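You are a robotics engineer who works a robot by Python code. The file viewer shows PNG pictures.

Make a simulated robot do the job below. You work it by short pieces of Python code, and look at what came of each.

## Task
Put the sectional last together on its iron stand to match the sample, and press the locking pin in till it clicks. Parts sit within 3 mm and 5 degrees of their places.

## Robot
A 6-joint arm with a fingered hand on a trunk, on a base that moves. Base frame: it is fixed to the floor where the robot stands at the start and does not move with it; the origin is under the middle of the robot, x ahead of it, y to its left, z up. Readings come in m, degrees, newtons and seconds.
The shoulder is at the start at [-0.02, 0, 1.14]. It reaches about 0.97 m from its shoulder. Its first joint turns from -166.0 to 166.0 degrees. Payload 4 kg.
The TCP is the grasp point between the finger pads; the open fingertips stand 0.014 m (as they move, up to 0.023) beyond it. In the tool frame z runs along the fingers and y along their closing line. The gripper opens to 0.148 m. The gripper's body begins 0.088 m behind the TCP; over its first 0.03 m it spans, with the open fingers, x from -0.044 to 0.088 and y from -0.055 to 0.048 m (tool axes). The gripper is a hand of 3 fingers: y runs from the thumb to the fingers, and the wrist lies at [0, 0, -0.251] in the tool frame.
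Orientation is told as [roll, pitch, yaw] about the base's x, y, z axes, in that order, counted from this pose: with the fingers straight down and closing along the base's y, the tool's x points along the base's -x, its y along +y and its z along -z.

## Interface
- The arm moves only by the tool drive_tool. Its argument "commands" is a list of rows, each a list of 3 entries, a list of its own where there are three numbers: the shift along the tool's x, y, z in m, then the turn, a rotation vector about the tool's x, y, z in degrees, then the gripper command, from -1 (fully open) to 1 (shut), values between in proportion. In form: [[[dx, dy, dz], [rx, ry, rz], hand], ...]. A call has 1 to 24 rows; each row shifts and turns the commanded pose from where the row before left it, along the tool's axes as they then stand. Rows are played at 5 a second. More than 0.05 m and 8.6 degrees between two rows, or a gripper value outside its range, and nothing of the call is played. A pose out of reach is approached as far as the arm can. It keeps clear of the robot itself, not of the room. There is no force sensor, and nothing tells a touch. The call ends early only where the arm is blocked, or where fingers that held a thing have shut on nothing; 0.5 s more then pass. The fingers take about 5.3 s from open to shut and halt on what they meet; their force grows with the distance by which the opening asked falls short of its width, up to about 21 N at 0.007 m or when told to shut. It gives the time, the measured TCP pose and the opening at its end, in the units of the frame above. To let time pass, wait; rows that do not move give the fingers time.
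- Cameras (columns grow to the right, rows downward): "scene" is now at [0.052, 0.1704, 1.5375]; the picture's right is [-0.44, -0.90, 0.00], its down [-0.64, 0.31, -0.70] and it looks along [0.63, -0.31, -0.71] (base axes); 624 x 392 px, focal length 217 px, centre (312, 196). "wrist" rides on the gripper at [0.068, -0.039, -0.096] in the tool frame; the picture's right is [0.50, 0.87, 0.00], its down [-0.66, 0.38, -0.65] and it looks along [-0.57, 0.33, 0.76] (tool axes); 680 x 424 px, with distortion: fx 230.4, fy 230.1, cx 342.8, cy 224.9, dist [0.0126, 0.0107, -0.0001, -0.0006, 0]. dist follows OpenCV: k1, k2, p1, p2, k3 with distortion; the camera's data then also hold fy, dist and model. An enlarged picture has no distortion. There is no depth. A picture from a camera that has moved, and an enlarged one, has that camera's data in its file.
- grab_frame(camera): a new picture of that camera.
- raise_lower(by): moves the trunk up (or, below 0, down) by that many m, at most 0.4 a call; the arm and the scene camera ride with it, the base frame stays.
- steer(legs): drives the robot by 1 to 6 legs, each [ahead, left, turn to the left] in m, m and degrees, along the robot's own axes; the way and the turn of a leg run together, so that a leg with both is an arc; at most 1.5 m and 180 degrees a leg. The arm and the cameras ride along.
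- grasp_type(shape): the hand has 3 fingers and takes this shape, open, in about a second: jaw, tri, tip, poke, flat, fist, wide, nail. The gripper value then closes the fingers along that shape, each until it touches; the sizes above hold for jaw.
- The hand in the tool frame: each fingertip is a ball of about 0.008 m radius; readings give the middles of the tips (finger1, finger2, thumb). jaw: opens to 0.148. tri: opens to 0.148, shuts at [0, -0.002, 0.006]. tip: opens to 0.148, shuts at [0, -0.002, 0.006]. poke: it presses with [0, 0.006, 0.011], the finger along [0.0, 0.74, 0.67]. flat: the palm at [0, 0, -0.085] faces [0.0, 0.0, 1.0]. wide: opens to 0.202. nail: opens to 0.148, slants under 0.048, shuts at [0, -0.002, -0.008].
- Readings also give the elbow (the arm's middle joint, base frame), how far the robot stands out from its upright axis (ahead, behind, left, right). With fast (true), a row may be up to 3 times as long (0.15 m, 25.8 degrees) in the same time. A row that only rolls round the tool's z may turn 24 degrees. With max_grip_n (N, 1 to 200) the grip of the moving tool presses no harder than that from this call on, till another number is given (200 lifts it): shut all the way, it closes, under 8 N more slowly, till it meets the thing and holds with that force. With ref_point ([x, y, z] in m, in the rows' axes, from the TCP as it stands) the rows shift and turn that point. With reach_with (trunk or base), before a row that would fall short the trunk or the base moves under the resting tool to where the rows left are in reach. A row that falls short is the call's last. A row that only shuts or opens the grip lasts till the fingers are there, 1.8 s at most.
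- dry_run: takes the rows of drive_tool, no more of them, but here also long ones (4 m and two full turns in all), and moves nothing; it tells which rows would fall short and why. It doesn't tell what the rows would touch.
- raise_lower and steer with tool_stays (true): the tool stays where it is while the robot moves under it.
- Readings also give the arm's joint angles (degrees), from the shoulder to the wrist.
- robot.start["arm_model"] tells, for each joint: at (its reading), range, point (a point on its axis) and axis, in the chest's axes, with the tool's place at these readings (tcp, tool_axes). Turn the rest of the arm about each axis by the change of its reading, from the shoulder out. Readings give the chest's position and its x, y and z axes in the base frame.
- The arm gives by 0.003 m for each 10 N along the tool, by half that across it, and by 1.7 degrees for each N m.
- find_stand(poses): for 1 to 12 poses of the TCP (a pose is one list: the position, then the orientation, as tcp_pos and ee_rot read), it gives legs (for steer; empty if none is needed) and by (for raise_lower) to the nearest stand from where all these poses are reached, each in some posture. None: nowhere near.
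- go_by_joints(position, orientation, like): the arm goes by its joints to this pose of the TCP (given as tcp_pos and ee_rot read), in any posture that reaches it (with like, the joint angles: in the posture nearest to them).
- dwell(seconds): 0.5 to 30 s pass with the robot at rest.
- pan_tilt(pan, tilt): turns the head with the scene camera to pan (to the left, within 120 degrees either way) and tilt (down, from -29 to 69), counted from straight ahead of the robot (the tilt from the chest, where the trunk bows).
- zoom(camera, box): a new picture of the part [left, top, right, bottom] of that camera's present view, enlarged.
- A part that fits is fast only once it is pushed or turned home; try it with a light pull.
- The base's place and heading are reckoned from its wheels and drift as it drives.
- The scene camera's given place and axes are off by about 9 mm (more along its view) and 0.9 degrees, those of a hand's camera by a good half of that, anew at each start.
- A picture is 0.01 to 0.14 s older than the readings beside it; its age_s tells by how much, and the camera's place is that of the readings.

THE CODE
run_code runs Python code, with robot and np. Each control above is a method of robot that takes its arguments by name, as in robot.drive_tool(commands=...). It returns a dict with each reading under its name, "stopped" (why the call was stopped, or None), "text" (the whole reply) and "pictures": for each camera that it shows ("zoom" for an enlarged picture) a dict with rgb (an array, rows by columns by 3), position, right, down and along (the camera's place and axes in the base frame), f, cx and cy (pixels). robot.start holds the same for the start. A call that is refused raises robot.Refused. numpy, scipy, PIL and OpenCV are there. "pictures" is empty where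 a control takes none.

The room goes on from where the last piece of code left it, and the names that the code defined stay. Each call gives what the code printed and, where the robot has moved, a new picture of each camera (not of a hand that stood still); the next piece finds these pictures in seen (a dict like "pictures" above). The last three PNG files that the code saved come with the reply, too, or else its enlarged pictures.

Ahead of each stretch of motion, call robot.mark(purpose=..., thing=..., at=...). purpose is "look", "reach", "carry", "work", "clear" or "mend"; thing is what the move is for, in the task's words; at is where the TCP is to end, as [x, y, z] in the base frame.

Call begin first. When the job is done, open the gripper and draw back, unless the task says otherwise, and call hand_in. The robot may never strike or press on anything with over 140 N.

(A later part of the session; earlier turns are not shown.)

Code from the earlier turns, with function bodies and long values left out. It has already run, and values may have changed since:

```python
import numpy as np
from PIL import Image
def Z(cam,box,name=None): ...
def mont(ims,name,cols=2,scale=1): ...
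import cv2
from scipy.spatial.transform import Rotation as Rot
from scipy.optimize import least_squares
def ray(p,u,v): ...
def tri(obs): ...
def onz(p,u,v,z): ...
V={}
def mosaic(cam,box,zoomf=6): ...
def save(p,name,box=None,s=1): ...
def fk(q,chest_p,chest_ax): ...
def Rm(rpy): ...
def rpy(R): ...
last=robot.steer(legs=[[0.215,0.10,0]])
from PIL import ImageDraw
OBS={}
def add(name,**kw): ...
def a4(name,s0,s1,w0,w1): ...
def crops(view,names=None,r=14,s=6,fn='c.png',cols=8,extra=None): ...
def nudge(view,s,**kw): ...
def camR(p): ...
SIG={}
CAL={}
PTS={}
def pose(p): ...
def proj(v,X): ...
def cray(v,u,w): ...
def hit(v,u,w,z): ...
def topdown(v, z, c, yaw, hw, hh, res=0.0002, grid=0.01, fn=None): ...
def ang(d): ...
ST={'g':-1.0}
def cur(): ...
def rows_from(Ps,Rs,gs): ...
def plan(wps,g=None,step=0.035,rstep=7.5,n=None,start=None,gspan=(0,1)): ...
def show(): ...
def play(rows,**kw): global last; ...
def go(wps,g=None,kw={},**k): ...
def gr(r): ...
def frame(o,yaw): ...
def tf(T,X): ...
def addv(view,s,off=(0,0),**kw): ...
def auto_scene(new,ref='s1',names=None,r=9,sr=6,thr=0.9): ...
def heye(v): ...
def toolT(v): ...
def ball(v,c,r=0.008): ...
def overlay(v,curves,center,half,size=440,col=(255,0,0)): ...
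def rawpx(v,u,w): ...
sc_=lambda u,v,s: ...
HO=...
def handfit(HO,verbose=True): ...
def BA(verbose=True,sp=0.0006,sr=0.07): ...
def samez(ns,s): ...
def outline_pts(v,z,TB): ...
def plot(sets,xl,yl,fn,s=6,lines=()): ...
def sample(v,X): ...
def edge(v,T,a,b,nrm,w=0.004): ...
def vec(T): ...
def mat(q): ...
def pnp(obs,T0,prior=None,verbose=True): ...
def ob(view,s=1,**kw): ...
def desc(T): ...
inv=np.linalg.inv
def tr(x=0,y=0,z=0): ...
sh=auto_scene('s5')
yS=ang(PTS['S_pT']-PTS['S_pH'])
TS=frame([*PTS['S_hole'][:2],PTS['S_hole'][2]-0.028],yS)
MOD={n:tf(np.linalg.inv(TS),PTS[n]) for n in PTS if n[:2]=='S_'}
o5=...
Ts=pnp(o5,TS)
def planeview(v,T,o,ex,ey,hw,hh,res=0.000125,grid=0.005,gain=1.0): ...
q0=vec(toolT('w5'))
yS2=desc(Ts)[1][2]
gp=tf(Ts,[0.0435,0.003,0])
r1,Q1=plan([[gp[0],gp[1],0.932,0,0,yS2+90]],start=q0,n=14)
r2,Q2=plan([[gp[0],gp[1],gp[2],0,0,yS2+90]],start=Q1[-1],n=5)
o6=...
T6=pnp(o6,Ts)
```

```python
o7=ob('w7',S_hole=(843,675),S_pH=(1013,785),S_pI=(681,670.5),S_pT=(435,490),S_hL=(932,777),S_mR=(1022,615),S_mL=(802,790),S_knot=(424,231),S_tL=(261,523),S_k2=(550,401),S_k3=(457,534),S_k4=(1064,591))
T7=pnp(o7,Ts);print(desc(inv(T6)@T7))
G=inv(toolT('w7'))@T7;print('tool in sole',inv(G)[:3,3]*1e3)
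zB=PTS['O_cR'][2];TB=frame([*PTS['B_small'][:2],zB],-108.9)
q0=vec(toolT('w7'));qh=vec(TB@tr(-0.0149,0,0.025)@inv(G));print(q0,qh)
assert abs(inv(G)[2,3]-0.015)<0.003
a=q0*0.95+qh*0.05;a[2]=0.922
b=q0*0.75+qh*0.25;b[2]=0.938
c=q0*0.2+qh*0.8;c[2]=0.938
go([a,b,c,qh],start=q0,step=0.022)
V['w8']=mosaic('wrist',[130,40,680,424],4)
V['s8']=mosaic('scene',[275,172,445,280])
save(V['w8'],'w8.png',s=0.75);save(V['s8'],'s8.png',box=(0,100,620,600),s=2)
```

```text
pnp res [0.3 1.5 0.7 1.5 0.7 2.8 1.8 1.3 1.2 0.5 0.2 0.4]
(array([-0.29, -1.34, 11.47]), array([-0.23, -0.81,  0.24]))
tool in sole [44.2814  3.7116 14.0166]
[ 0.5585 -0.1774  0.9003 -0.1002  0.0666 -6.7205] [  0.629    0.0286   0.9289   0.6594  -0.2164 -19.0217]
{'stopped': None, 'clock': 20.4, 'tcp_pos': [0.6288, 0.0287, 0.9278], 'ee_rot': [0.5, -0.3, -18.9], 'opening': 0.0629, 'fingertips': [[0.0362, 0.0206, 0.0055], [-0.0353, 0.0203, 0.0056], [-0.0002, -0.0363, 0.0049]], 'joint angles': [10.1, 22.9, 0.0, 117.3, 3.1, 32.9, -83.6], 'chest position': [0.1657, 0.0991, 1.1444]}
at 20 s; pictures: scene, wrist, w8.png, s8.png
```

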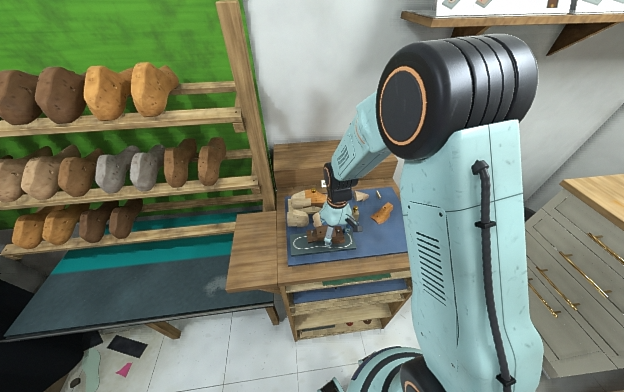

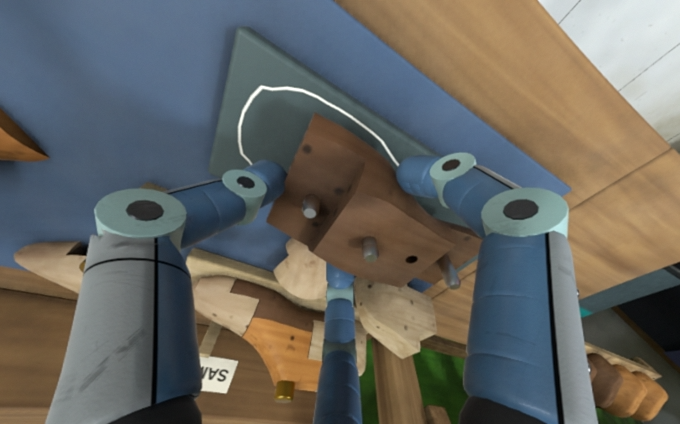

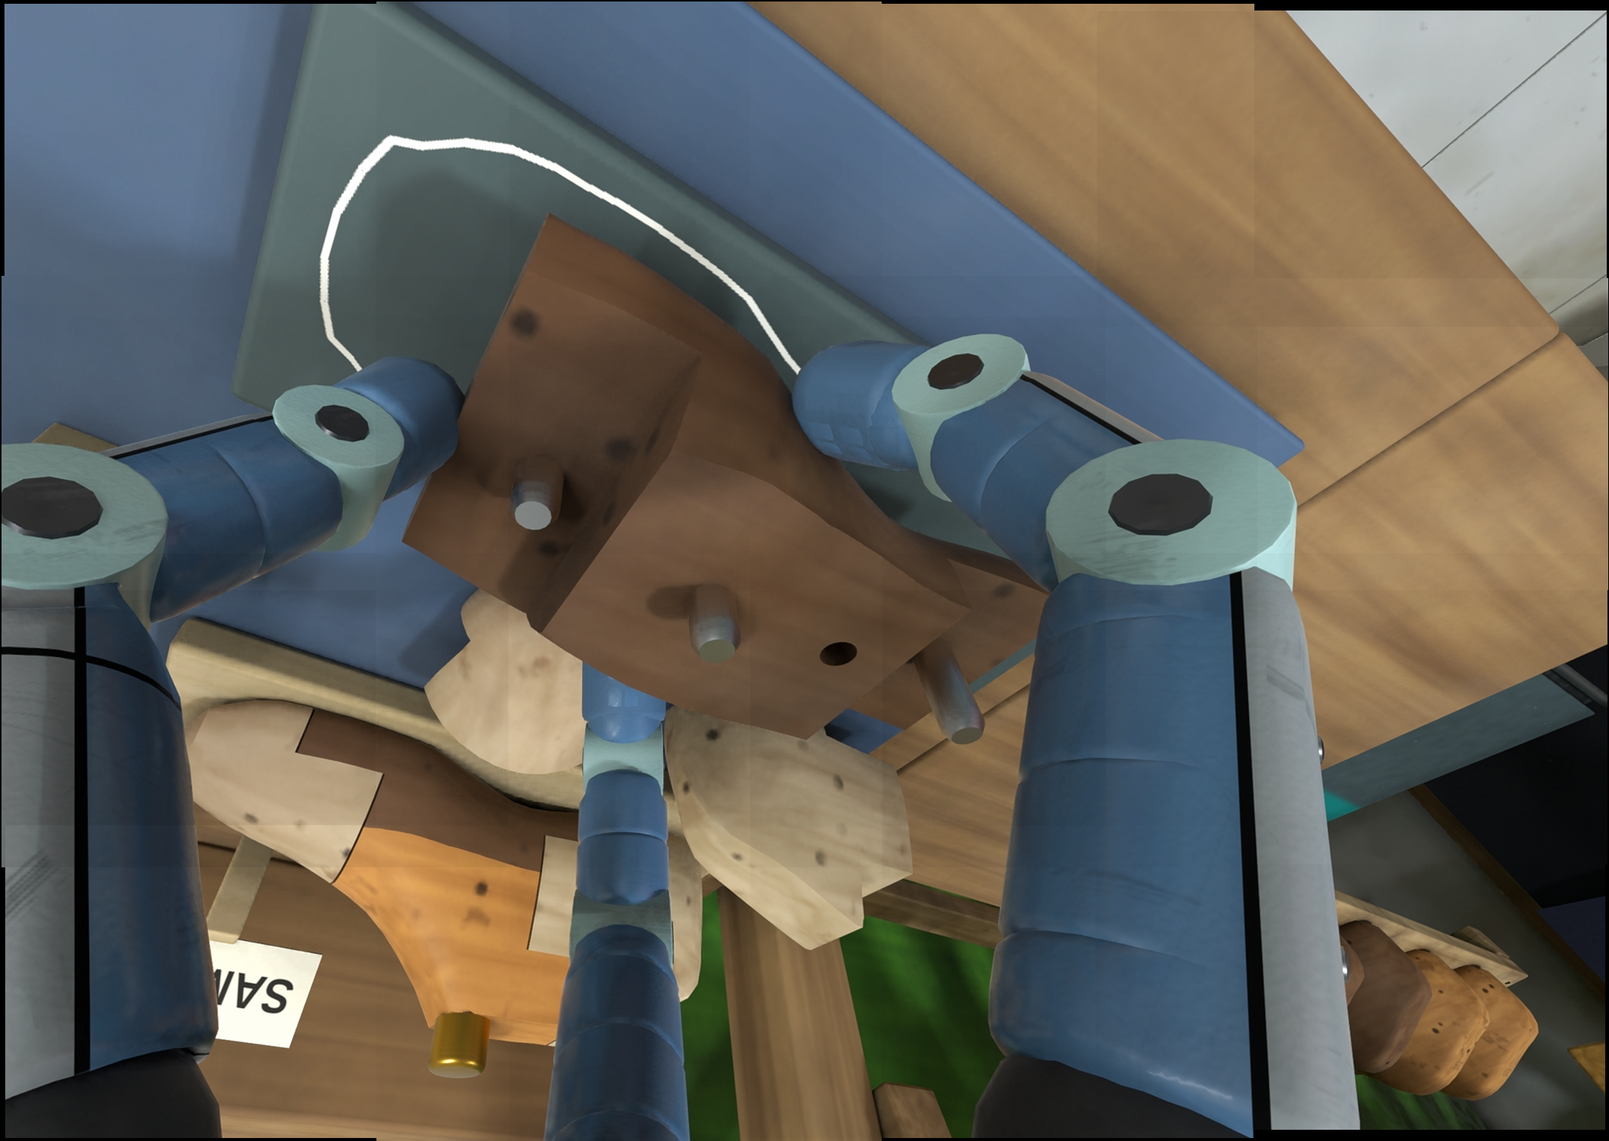

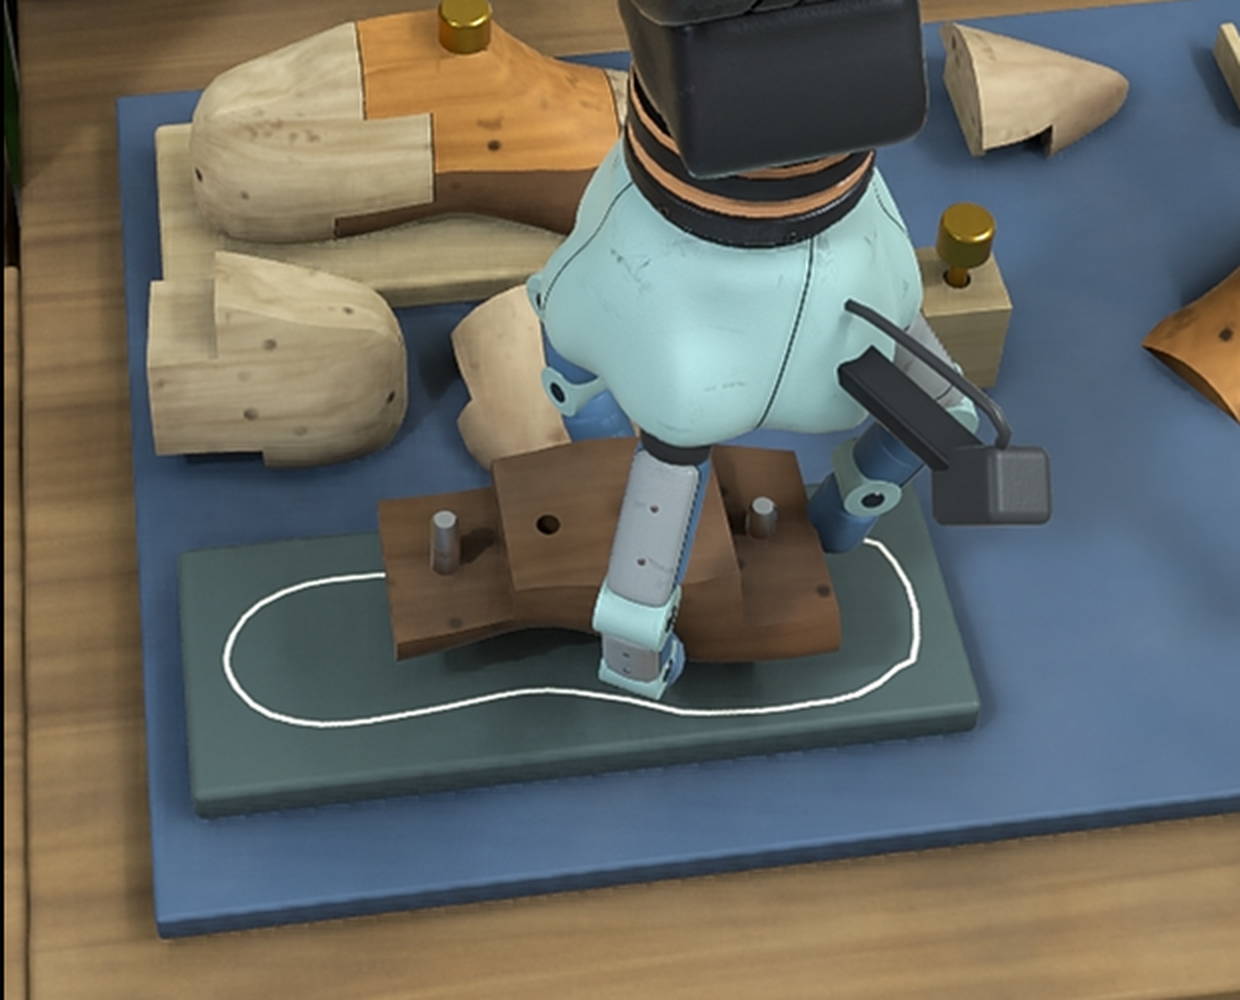

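```python
def regscene(v):
    sh=auto_scene(v);V[v]['same']='s1';V[v]['cx']+=sh[0];V[v]['cy']+=sh[1];V[v]['R'],V[v]['P']=pose('s1')
regscene('s8')
addv('w8',0.75,O_cR=(391,140),O_cL=(330,337),O_k=(750,299),M_c1=(296,752),M_c2=(382,773),M_k2=(251,819),M_knot=(481.5,888),M_c3=(545,836),M_c5=(528,949),sign_TL=(289,1048),H_k3=(712,734),H_k4=(685.5,788),H_k1=(821,857),H_k2=(838,782),M_pin=(456,1072),
 H_k5=(737,856),H_tR=(810,950),H_tL=(863,926),H_iL=(863,895),H_fL=(912,872),mat_NL=(1304,446))
addv('s1',1.5,H_k5=(260,382),H_tR=(162,338),H_tL=(161,377),H_iL=(162,417),H_fL=(110,422),O_k=(512,683),H_fR=(112,361),H_bL=(117,489),H_uL=(196,487))
addv('s0',1,H_k5=(209,283),H_tR=(148,256),H_tL=(145,274),H_iL=(148,301),H_fL=(118,305),H_fR=(124,273),H_bL=(127,348),H_uL=(174,347),O_k=(337,447))
addv('w1',1,H_k5=(1199,1336),H_tR=(1220,1422),H_tL=(1271,1403),H_iL=(1273,1388),H_fL=(1303,1380),O_k=(1371,991))
addv('w0',1,H_k5=(932,779),H_tR=(951,841),H_tL=(990,831),H_iL=(992,811),H_fL=(1018,804),O_k=(1049,548))
addv('w5',0.75,O_k=(1202,634))
SIG['O_k']=0.0003;SIG['H_tL']=0.0005
BA()
yS=ang(PTS['S_pT']-PTS['S_pH']);TS=frame([*PTS['S_hole'][:2],PTS['S_hole'][2]-0.028],yS)
MOD.update({n:tf(np.linalg.inv(TS),PTS[n]) for n in PTS if n[:2]=='S_'})
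zB=PTS['O_cR'][2];TB=frame([*PTS['B_small'][:2],zB],-108.9);print(TB[:3,3],tf(inv(TB),PTS['B_big'])*1e3)
def obs_(view,s,off,**kw): return [(view,n,np.array(sc_(*uv,s))+off) for n,uv in kw.items()]
ow=ob('w8',0.75,S_hole=(838.5,653.5),S_pH=(966,736),S_pI=(717,650),S_pT=(533,515),S_mR=(971,608),S_mL=(807,740),S_knot=(524,322),S_tL=(402,541),S_k2=(619,447),S_k3=(549,549),S_k4=(1003,590))
os_=obs_('s8',2,(0,100),S_hole=(548,524),S_pH=(444.5,519),S_pT=(763.5,505),S_knot=(823,591),S_k4=(455,623),S_hL=(378,501),S_hR=(397,643),S_mL=(493,461),S_mR=(514,590))
Th=TB@tr(-0.0149,0,0.025)
T8=pnp(ow,Th);print(desc(inv(TB)@T8))
T8=pnp(ow+os_,Th);print(desc(inv(TB)@T8));print(vec(toolT('w8')))
```

```text
s8 n 23 shift [0.4521 0.5473] sd [0.4062 0.2983]
rms px 1.10 cost 483 n 421
wrist [3.38 1.89 1.35] [ 0.27 -0.21  0.11] sd [1.12 1.15 1.16] [0.09 0.11 0.14]
  bad I_iL s0 [-1.2  1.4]
  bad B_big w5 [-2.4  1.7]
  bad H_k2 s0 [2.3 0.8]
  bad M_c5 s0 [-0.3 -2. ]
  bad M_k2 w5 [ 0.2 -1.7]
  bad H_tL s0 [-0.7  3.6]
  bad H_iL s1 [ -2.3 -14. ]
  bad H_iL s0 [ -3.9 -12.1]
  bad H_iL w1 [-0.5 -2.9]
  bad H_fL s1 [1.2 1.5]
[0.6371 0.0586 0.889 ] [24.3524 -0.016  14.1337]
pnp res [0.5 2.  1.2 1.4 2.5 0.8 1.  0.7 1.7 0.5 0.1]
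(array([-13.71,  -0.77,  24.2 ]), array([0.31, 0.06, 0.1 ]))
pnp res [0.5 2.5 1.2 1.3 2.4 0.6 0.9 0.7 1.6 0.7 0.7 0.4 0.3 0.3 1.7 0.4 1.6 2.1 3.  1.7]
(array([-13.68,  -0.84,  24.17]), array([ 0.24, -0.  ,  0.11]))
[  0.629    0.0283   0.9278   0.6356  -0.1462 -18.8488]
at 20 s; pictures: none, as the robot has not moved
```

```python
add('H_iL',s1=None,s0=None,w1=None,w0=None,w8=None);PTS.pop('H_iL');OBS.pop('H_iL')
G=inv(toolT('w8'))@T8;q0=vec(toolT('w8'))
tgt=lambda z:vec(TB@tr(-0.0149,0,z)@inv(G))
go([tgt(0.018),tgt(0.009)],start=q0,n=5)
def track(v,ref,obs,r=16,sr=30):
    A=cv2.cvtColor(V[ref]['rgb'],cv2.COLOR_RGB2GRAY).astype(np.float32);B=cv2.cvtColor(V[v]['rgb'],cv2.COLOR_RGB2GRAY).astype(np.float32)
    off=np.array([V[v]['cx']-V[ref]['cx'],V[v]['cy']-V[ref]['cy']]);out=[]
    for _,n,u in obs:
        w=u+off;t=cv2.getRectSubPix(A,(2*r+1,)*2,tuple(u));s=cv2.getRectSubPix(B,(2*(r+sr)+1,)*2,tuple(w))
        m=cv2.matchTemplate(s,t,cv2.TM_CCOEFF_NORMED);j,i=np.unravel_index(m.argmax(),m.shape)
        if m.max()<0.85 or i in(0,2*sr) or j in(0,2*sr): continue
        sub=lambda a,b,c:0.5*(a-c)/(a-2*b+c)
        d=np.array([i-sr+sub(*m[j,i-1:i+2]),j-sr+sub(*m[j-1:j+2,i])]);out.append((v,n,w+d));print(n,d.round(1),end='; ')
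    print();return out
V['w9']=mosaic('wrist',[130,40,680,424],4)
o9=track('w9','w8',ow,r=28);T9=pnp(o9,TB@tr(-0.0149,0,0.009));print(desc(inv(TB)@T9));print('in hand',desc(inv(G)@inv(toolT('w9'))@T9))
Z('scene',[285,210,365,260],'z.png')
```

```text
{'stopped': None, 'clock': 21.7, 'tcp_pos': [0.6306, 0.0285, 0.9132], 'ee_rot': [0.5, -0.2, -19.3], 'opening': 0.0633, 'fingertips': [[0.0362, 0.0206, 0.0055], [-0.0353, 0.0203, 0.0056], [-0.0002, -0.0363, 0.0049]], 'joint angles': [9.9, 24.9, 0.0, 117.3, 3.2, 31.0, -83.0], 'chest position': [0.1658, 0.099, 1.1444]}
S_hole [2.7 0.7]; S_pI [2.8 1.6]; S_pT [3.  1.8]; S_mR [3.  0.9]; S_knot [3.  1.8]; S_tL [2.6 0.9]; S_k2 [2.1 1.6]; S_k3 [2.8 1.8]; S_k4 [1.9 0.1]; 
pnp res [0.7 1.6 1.5 1.8 1.  1.3 1.4 1.1 0.5]
(array([-15.67,   0.63,  10.1 ]), array([ 0.27, -0.13, -0.25]))
in hand (array([-0.34, -0.06,  0.01]), array([ 0.01, -0.08,  0.05]))
at 22 s; pictures: scene, wrist, z.png
```

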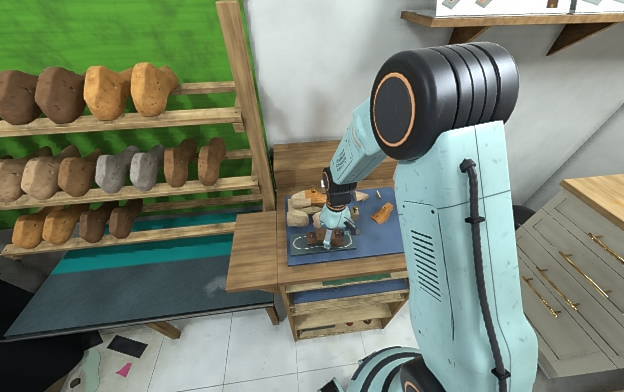

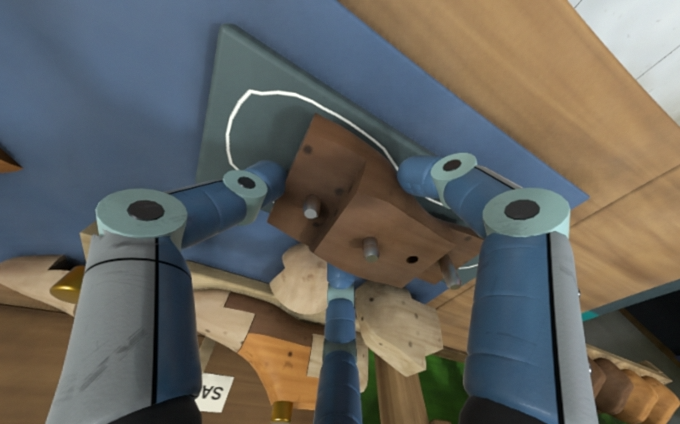

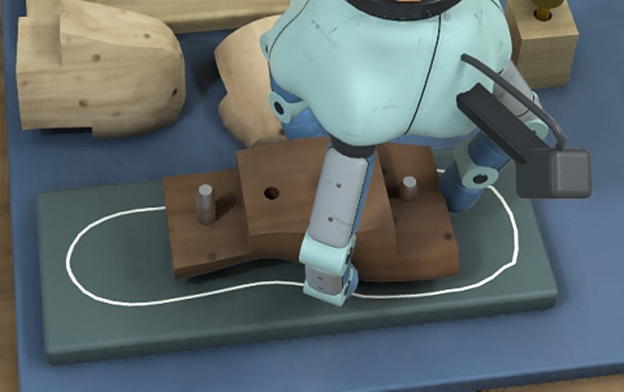

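```python
play([[[0,0,d],[0,0,0],1] for d in(0.003,0.004,0.0025,0.0012)])
V['w10']=mosaic('wrist',[130,40,680,424],4)
V['s10']=mosaic('scene',[275,172,445,280]);regscene('s10')
o10=track('w10','w8',ow,r=28);T10=pnp(o10,TB@tr(-0.0149,0,0.0));print(desc(inv(TB)@T10));print('in hand',desc(inv(G)@inv(toolT('w10'))@T10))
save(V['w10'],'w10.png',s=0.75);save(V['s10'],'s10.png',box=(0,200,620,560),s=2)
```

```text
{'stopped': None, 'clock': 22.9, 'tcp_pos': [0.6293, 0.0281, 0.9031], 'ee_rot': [0.5, -0.2, -19.3], 'opening': 0.0633, 'fingertips': [[0.0362, 0.0206, 0.0055], [-0.0353, 0.0203, 0.0056], [-0.0002, -0.0363, 0.0049]], 'joint angles': [9.9, 26.2, 0.0, 117.4, 3.3, 29.6, -83.1], 'chest position': [0.1657, 0.0991, 1.1444]}
s10 n 30 shift [-0.2913  0.8828] sd [0.3618 0.1782]
S_hole [1.8 2.1]; S_pI [2.2 2.9]; S_pT [2.7 2.7]; S_mR [2.1 2.8]; S_knot [3.1 3.6]; S_k2 [2.2 2.6]; S_k3 [2.3 2.6]; S_k4 [1.5 2.2]; 
pnp res [0.2 1.4 1.1 1.7 0.4 1.9 0.5 0.8]
(array([-15.91,   1.15,  -0.02]), array([ 0.52, -0.14, -0.46]))
in hand (array([-0.34,  0.21,  0.23]), array([ 0.24, -0.06, -0.05]))
at 23 s; pictures: scene, wrist, w10.png, s10.png
```

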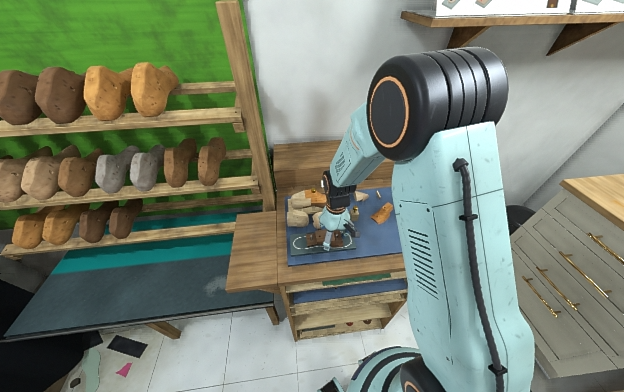

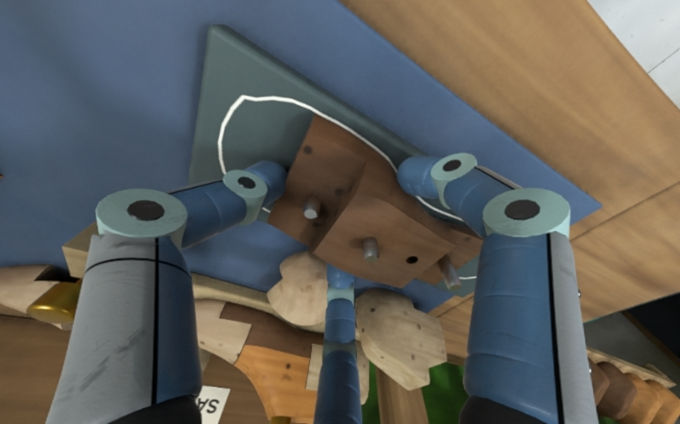

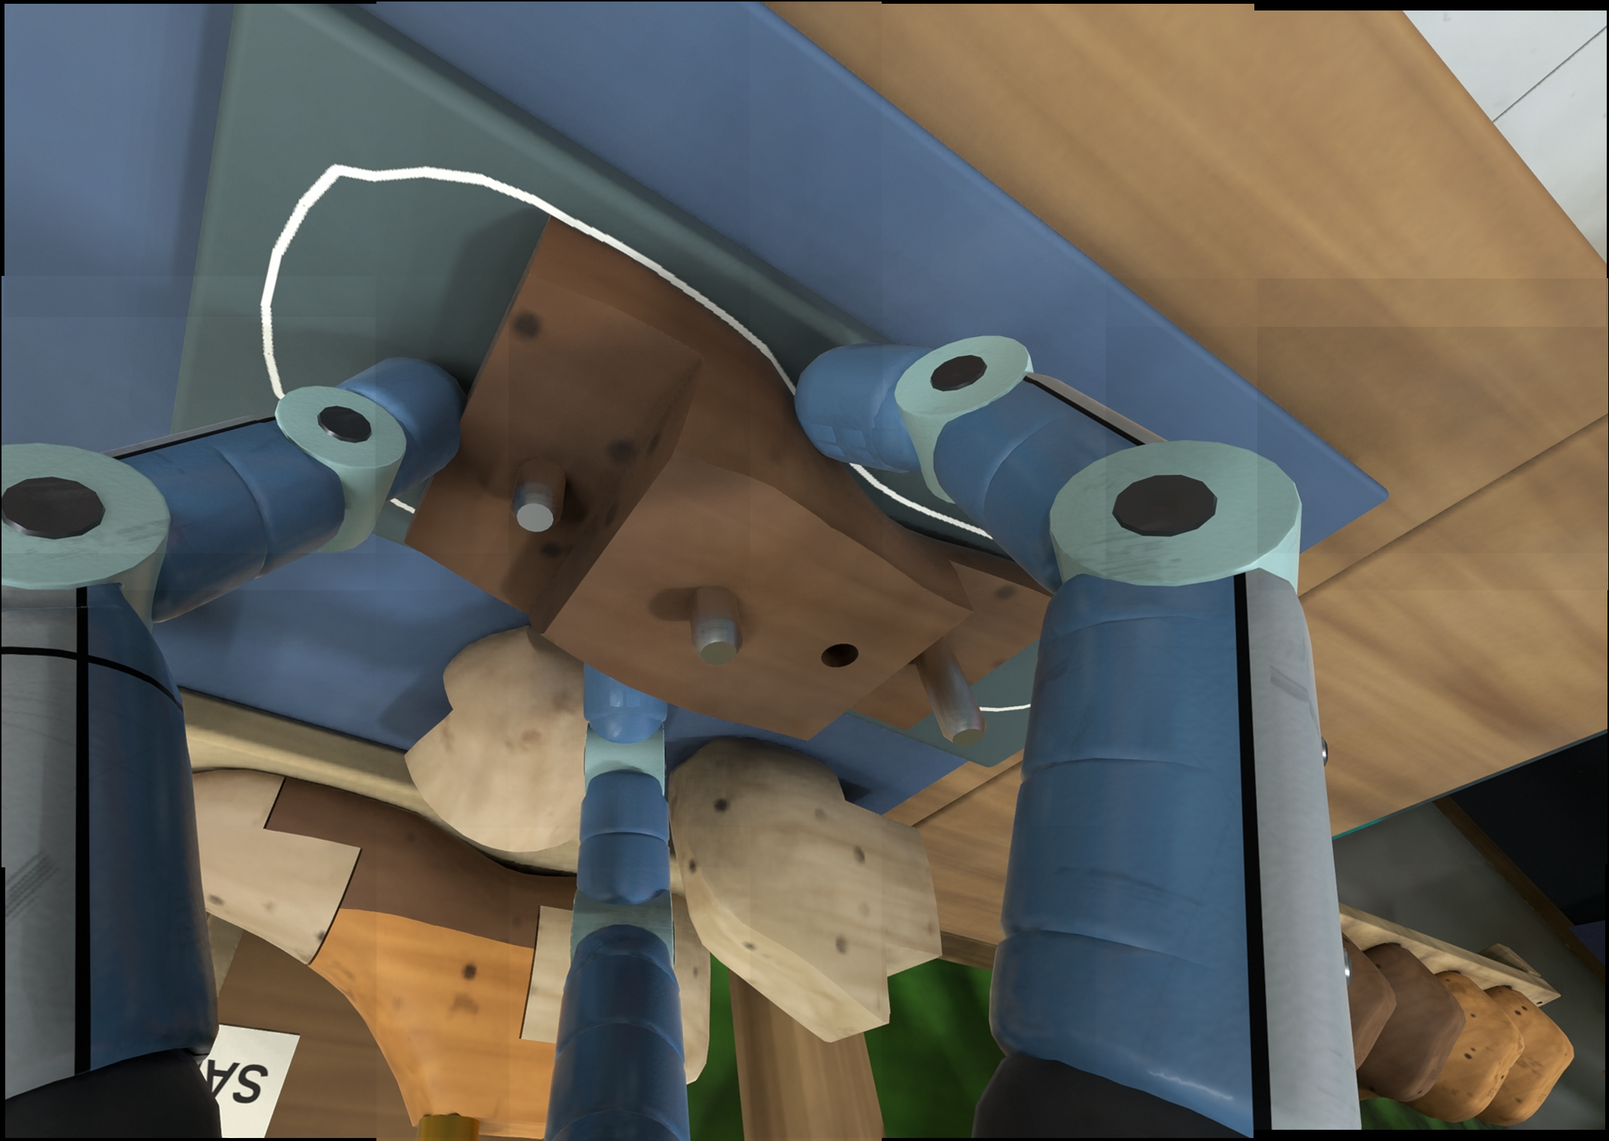

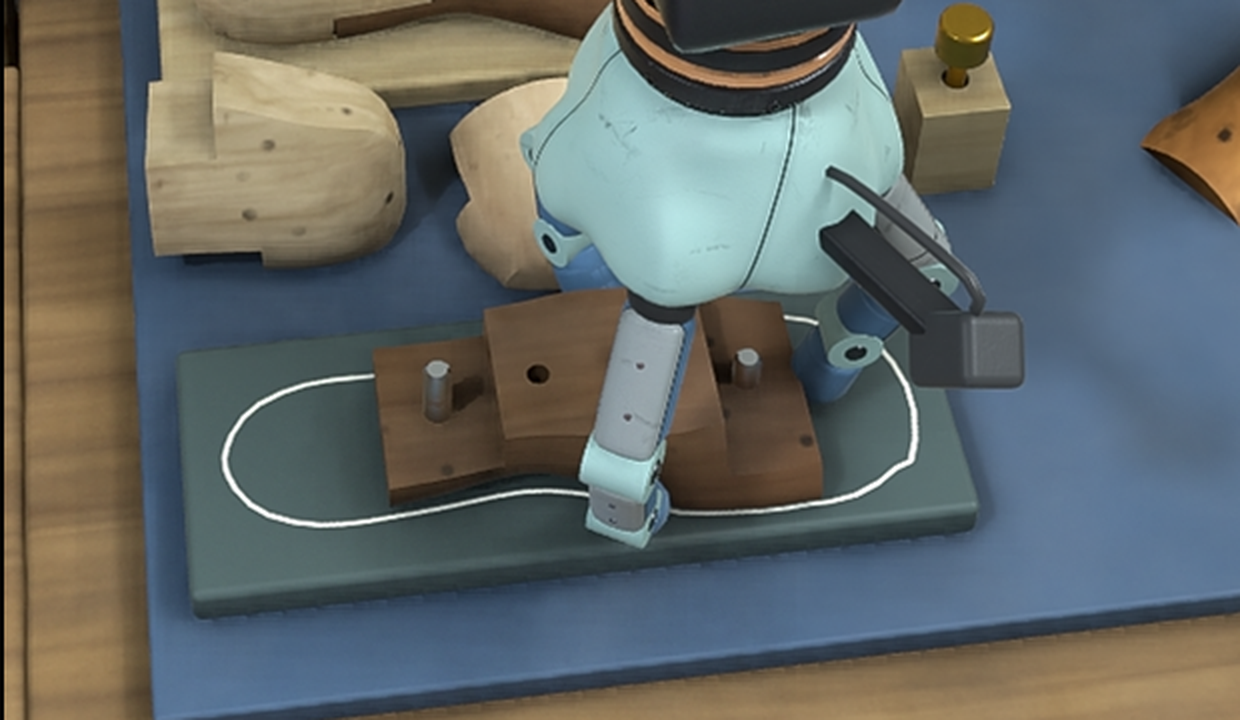

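```python
addv('w10',0.75,O_cR=(336,170),M_c1=(264,828),M_c2=(360.5,849),M_k2=(216,900),M_knot=(469.5,971),M_c3=(539,907),M_c5=(520,1039),H_k3=(721,805),H_k4=(692,865),H_k1=(841,944),H_k2=(859,854),
 H_k5=(749,945),H_tR=(829,1043),H_tL=(890,1022),H_fL=(942,956),mat_NL=(1388,494),H_bL=(916,826),H_uL=(845,800),T_bL=(405,755),T_iL=(452,709))
addv('w8',0.75,T_bL=(424,688),T_iL=(470,640))
addv('s1',1.5,T_bR=(338,401))
addv('s0',1,T_bR=(266,298))
BA()
yS=ang(PTS['S_pT']-PTS['S_pH']);TS=frame([*PTS['S_hole'][:2],PTS['S_hole'][2]-0.028],yS)
MOD.update({n:tf(np.linalg.inv(TS),PTS[n]) for n in PTS if n[:2]=='S_'})
zB=PTS['O_cR'][2];TB=frame([*PTS['B_small'][:2],zB],-108.9);zM=TS[2,3];print('zB,zM',zB,zM)
os10=obs_('s10',2,(0,200),S_hole=(538,374),S_pH=(436.5,368.5),S_pT=(748,356),S_knot=(806,440),S_k4=(447,470),S_hL=(373,350),S_hR=(389,490),S_mL=(484,310),S_mR=(505,439))
T10=pnp(o10+os10,TB@tr(-0.0149,0,0.0));print(desc(inv(TB)@T10))
TT0=frame([*PTS['B_small'][:2],zM],-108.9)
for n in PTS:
    if n[:2] in('H_','T_','M_','P_','I_'): print(n,(tf(inv(TT0),PTS[n])*1e3).round(1),end=' | ')
mont([planeview('s1',TT0,[-0.03,0.095,0.015],[1,0,0],[0,1,0],0.11,0.07,res=0.00016,grid=0.01)],'m1.png',cols=1)
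```

```text
rms px 0.75 cost 466 n 459
wrist [3.36 1.95 1.4 ] [ 0.27 -0.25  0.18] sd [1.12 1.15 1.16] [0.09 0.1  0.13]
  bad I_iL s0 [-1.2  1.4]
  bad B_big w5 [-2.3  1.6]
  bad H_k2 s0 [2.3 0.9]
  bad M_c5 s0 [-0.1 -2.2]
  bad M_k2 w5 [ 0.2 -1.9]
  bad H_tL s0 [-0.8  3.7]
  bad T_bR s0 [-1.4  2.3]
zB,zM 0.8889271786890212 0.8740254270157187
pnp res [1.1 1.2 0.7 1.6 0.5 1.6 1.3 2.6 0.8 0.3 0.6 1.8 0.5 2.2 1.6 1.8 1.1]
(array([-15.3 ,  -0.05,  -0.24]), array([-0.04, -0.4 , -0.54]))
I_hole [251.2  96.7  41.2] | I_knot [220.2  79.6  14.5] | I_fL [219.4  53.4   0.6] | I_fR [200.2  91.8  -1.9] | I_tR [274.9 122.3  41.7] | I_tL [286.6 102.4  41.5] | I_oL [288.8  99.3  23.2] | I_bL [274.2  82.    0.3] | I_iL [271.5  86.4  23.1] | T_knot [ 0.  57.7 17. ] | T_bL [ 36.6 115.7  15. ] | T_iL [32.2 88.8 14.5] | P_top [131.8  94.1  66. ] | H_k1 [-84.7  84.5  53.5] | H_k2 [-92.3  77.2  30.1] | H_k3 [-48.5  83.7  22.8] | M_pin [-12.2 178.4  95.6] | M_knot [ -5.6 159.6  50.9] | M_c1 [ 63.9 147.4  28.7] | M_c2 [ 37.1 146.3  28.9] | I_k2 [250.7  69.7  13. ] | H_k4 [-44.   94.   37.1] | M_c3 [-25.6 157.7  29.3] | M_c4 [-58.  154.8  28.6] | M_c5 [-25.4 163.4  64.8] | M_c6 [-46.9 163.3  64.9] | M_k2 [ 68.2 171.3  40.6] | H_k5 [-59.7  92.9  55.4] | H_tR [-97.5 110.   69.2] | H_tL [-99.4  88.1  69.1] | H_fL [-120.8   82.    51.5] | H_fR [-118.9  115.6   51.1] | H_bL [-121.9   77.3   14.1] | H_uL [-89.4  74.5  14.9] | T_bR [-26.  108.2  19.7] |
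at 23 s; pictures: m1.png
```

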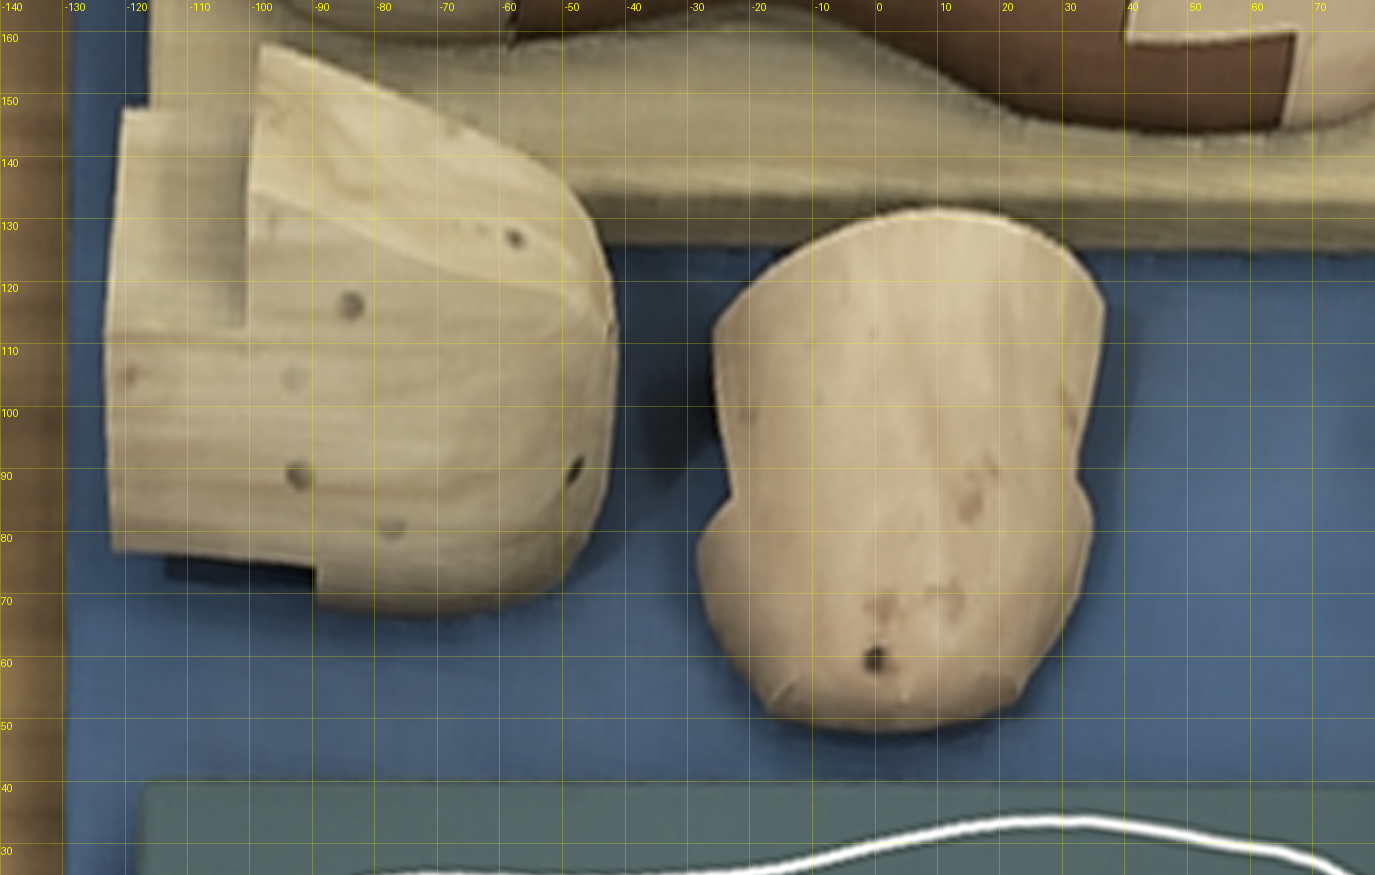

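```python
hx=handfit(HO[10:])
DIG={'f1':150,'f2':30,'th':-90}
def grasp(c,digit,direction,pitch=0,roll=0):
    """tool pose in part frame: tip centroid c, that digit pointing to 'direction' (deg), then tilt about part y, x"""
    R=Rot.from_euler('yx',[pitch,roll],degrees=True).as_matrix()@Rm([0,0,direction-DIG[digit]])
    T=np.eye(4);T[:3,:3]=R;T[:3,3]=np.array(c)-0.006*R[:,2];return T
def tipsT(T,r): return tf(T,[[.866*r,.5*r,.006],[-.866*r,.5*r,.006],[0,-r,.006]])
def near(q,y):
    q=np.array(q,float);q[5]+=360*round((y-q[5])/360);return q
Tt=frame([0,0,zM],-108.9-87);Tt[:2,3]=(PTS['T_bL']-tf(Tt,[0.0498,0.0303,0]))[:2]
GT=grasp([0.0782,-0.0033,0.0157],'f1',180,pitch=22)
print(tipsT(GT,0.0368)*1e3);print(tf(inv(TT0),tipsT(Tt@GT,0.043))*1e3)
q0=vec(toolT('w10'));qg=near(vec(Tt@GT),-166);qh=qg.copy();qh[2]+=0.05;print(q0,qg)
a=q0.copy();a[2]+=0.035
b=q0*0.8+qh*0.2;b[2]=0.966;b[3:5]=0
c=q0*0.25+qh*0.75;c[2]=0.966
g_keep=ST['g'];ST['g']=gr(0.049)
rows,Q=plan([a,b,c,qh],start=q0,g=gr(0.043),gspan=(0.3,0.8),step=0.02,rstep=8.0);print(len(rows));ST['g']=g_keep
print(robot.dry_run(commands=rows)['text'])
```

```text
Traceback (most recent call last):
  File "code31", line 1, in <module>
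    hx=handfit(HO[10:])
  File "code14", line 25, in handfit
    print((s.x*1e3).round(2),np.degrees(s.x[2:5]).round(2),'cost',2*s.cost,'sd',np.sqrt(np.diag(np.linalg.inv(s.jac.T@s.jac)))[:2]*1e3);return s.x
                                                                                                ~~~~~~~~~~~~~^^^^^^^^^^^^^^^
numpy.linalg.LinAlgError: Singular matrix
at 23 s; pictures: none, as the robot has not moved
```

```python
DIG={'f1':150,'f2':30,'th':-90}
def grasp(c,digit,direction,pitch=0,roll=0):
    R=Rot.from_euler('yx',[pitch,roll],degrees=True).as_matrix()@Rm([0,0,direction-DIG[digit]])
    T=np.eye(4);T[:3,:3]=R;T[:3,3]=np.array(c)-0.006*R[:,2];return T
def tipsT(T,r): return tf(T,[[.866*r,.5*r,.006],[-.866*r,.5*r,.006],[0,-r,.006]])
def near(q,y):
    q=np.array(q,float);q[5]+=360*round((y-q[5])/360);return q
Tt=frame([0,0,zM],-108.9-87);Tt[:2,3]=(PTS['T_bL']-tf(Tt,[0.0498,0.0303,0]))[:2]
GT=grasp([0.0782,-0.0033,0.0157],'f1',180,pitch=22)
print(tipsT(GT,0.0368)*1e3);print(tf(inv(TT0),tipsT(Tt@GT,0.043))*1e3)
q0=vec(toolT('w10'));qg=near(vec(Tt@GT),-166);qh=qg.copy();qh[2]+=0.05;print(q0,qg)
a=q0.copy();a[2]+=0.035
b=q0*0.85+qh*0.15;b[2]=0.966;b[3:5]=0
c=q0*0.25+qh*0.75;c[2]=0.966
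g_keep=ST['g'];ST['g']=gr(0.049)
rows,Q=plan([a,b,c,qh],start=q0,g=gr(0.043),gspan=(0.3,0.8),step=0.02,rstep=8.0);print(len(rows));ST['g']=g_keep
print(robot.dry_run(commands=rows)['text'])
print([round(float(tipsT(mat(q),0.049)[:,2].min()-0.008),3) for q in Q]);print(Q[:6,5])
```

```text
[[ 44.0804  -3.2995  29.4852]
 [ 95.2594  28.5693   8.8075]
 [ 95.2602 -35.1697   8.8072]]
[[  2.4757 125.3727  31.8077]
 [ 42.7925  67.6019   7.6463]
 [-31.5831  63.7032   7.646 ]]
[  0.6303   0.0295   0.9033   0.582   -0.1414 -19.3671] [   0.715     0.0271    0.8953   11.4208   18.9304 -163.9898]
22
every row is in reach
fingertips at the last pose, as now bent (base frame): [[0.754, 0.016, 0.954], [0.69, -0.003, 0.931], [0.709, 0.062, 0.932]]
[0.889, 0.898, 0.918, 0.936, 0.946, 0.952, 0.952, 0.952, 0.951, 0.951, 0.95, 0.949, 0.948, 0.947, 0.947, 0.946, 0.945, 0.945, 0.942, 0.937, 0.931, 0.925, 0.923]
[-19.3671 -19.3671 -19.3671 -23.2383 -31.0035 -38.7707]
at 23 s; pictures: scene, wrist
```

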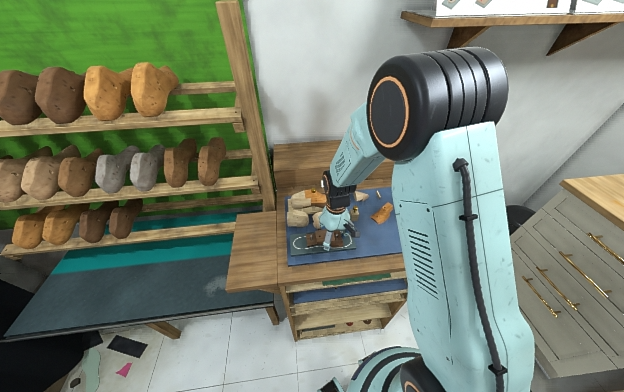

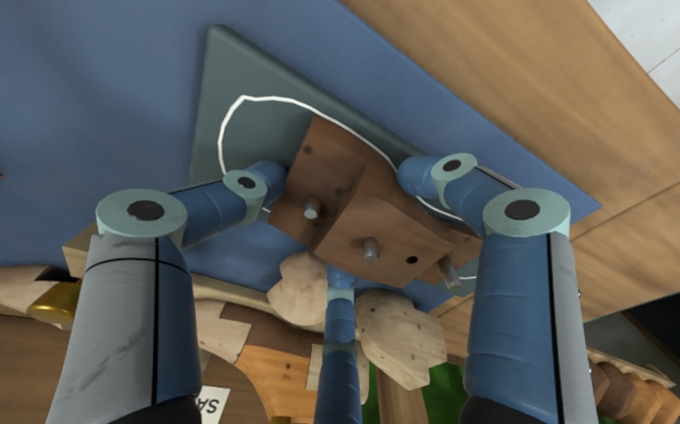

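```python
def ik(T,q0,dz=0):
    idx=[0,1,3,4,5,6];cp=np.array(last['chest position'])+[0,0,dz];ca=last['chest axes']
    def full(x): q=np.zeros(7);q[idx]=x;return q
    def res(x):
        E=fk(full(x),cp,ca);return np.r_[(E[:3,3]-T[:3,3])*1e3,np.degrees(Rot.from_matrix(E[:3,:3]@T[:3,:3].T).as_rotvec())*5,(x-np.array(q0)[idx])*1e-3]
    return full(least_squares(res,np.array(q0,float)[idx]).x)
def ikpath(Q,dz=0,every=3):
    j=np.array(last['joint angles']);out=[]
    for q in Q: j=ik(mat(q),j,dz);out.append(j)
    out=np.array(out);print(np.r_[out[::every],out[-1:]].round(0)[:,[0,1,3,4,5,6]].astype(int).tolist());return out
qp=near(vec(TB@tr(-0.0153,0,0.005)@GT),-80);qp2=qp+[0,0,0.04,0,0,0]
allQ=np.r_[Q,np.linspace(qh,qg,6),np.linspace(qg,qh,6),np.linspace(qh,qp2,12),np.linspace(qp2,qp,4)]
_=ikpath(allQ);_=ikpath(allQ,-0.12)
```

```text
[[10, 26, 117, 3, 30, -83], [10, 21, 116, 3, 36, -78], [9, 21, 113, 2, 40, -54], [11, 22, 110, 7, 41, -36], [13, 22, 110, 15, 39, -22], [14, 21, 114, 23, 31, -7], [12, 20, 117, 23, 21, 17], [7, 22, 119, -7, 11, 73], [6, 24, 119, -18, 10, 87], [6, 28, 119, -30, 6, 99], [6, 28, 119, -30, 6, 99], [6, 24, 119, -18, 10, 87], [9, 21, 121, 7, 9, 53], [16, 20, 123, 50, 17, -17], [22, 20, 123, 49, 29, -44], [26, 21, 120, 41, 40, -62], [27, 23, 119, 39, 42, -69], [27, 27, 119, 42, 39, -73]]
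[[10, 13, 113, 2, 47, -82], [10, 9, 110, 2, 54, -78], [10, 10, 106, 2, 58, -54], [11, 12, 103, 5, 59, -34], [14, 12, 103, 12, 56, -17], [14, 10, 107, 16, 48, 2], [12, 8, 111, 13, 38, 28], [7, 9, 113, -3, 29, 68], [7, 11, 114, -6, 27, 75], [7, 13, 116, -7, 23, 76], [7, 13, 116, -7, 23, 76], [7, 11, 114, -6, 27, 75], [9, 8, 115, 3, 28, 57], [17, 6, 118, 25, 33, 9], [23, 7, 117, 32, 44, -24], [27, 9, 114, 31, 55, -48], [28, 11, 114, 30, 57, -57], [27, 13, 115, 32, 53, -59]]
at 23 s; pictures: none, as the robot has not moved
```

```python
robot.mark(purpose='clear',thing='sole section on the stand',at=[float(x) for x in a[:3]])
play([[[0,0,0],[0,0,0],gr(0.049)]])
robot.mark(purpose='reach',thing='round toe section',at=[float(x) for x in qg[:3]])
play(rows);ST['yaw']=Q[-1,5]
V['w11']=mosaic('wrist',[100,0,640,400],4)
V['s11']=mosaic('scene',[275,172,445,280]);regscene('s11')
save(V['w11'],'w11.png',s=0.75);save(V['s11'],'s11.png',box=(0,100,620,600),s=2)
```

```text
{'stopped': None, 'clock': 23.9, 'tcp_pos': [0.6293, 0.0283, 0.9033], 'ee_rot': [0.6, -0.2, -19.3], 'opening': 0.0824, 'fingertips': [[0.0432, 0.0245, 0.0061], [-0.0421, 0.0252, 0.0064], [-0.0001, -0.049, 0.0044]], 'joint angles': [9.9, 26.1, 0.0, 117.4, 3.4, 29.6, -83.2], 'chest position': [0.1657, 0.0991, 1.1444]}
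{'stopped': None, 'clock': 28.7, 'tcp_pos': [0.7157, 0.0281, 0.9442], 'ee_rot': [11.5, 18.6, -164.1], 'opening': 0.0708, 'fingertips': [[0.0368, 0.0205, 0.0067], [-0.0379, 0.0201, 0.0061], [-0.0001, -0.0429, 0.0064]], 'joint angles': [6.4, 22.6, 0.0, 118.4, -15.9, 11.4, 84.8], 'chest position': [0.1657, 0.0991, 1.1444]}
s11 n 27 shift [0.0223 0.7382] sd [0.2556 0.278 ]
at 29 s; pictures: scene, wrist, w11.png, s11.png
```

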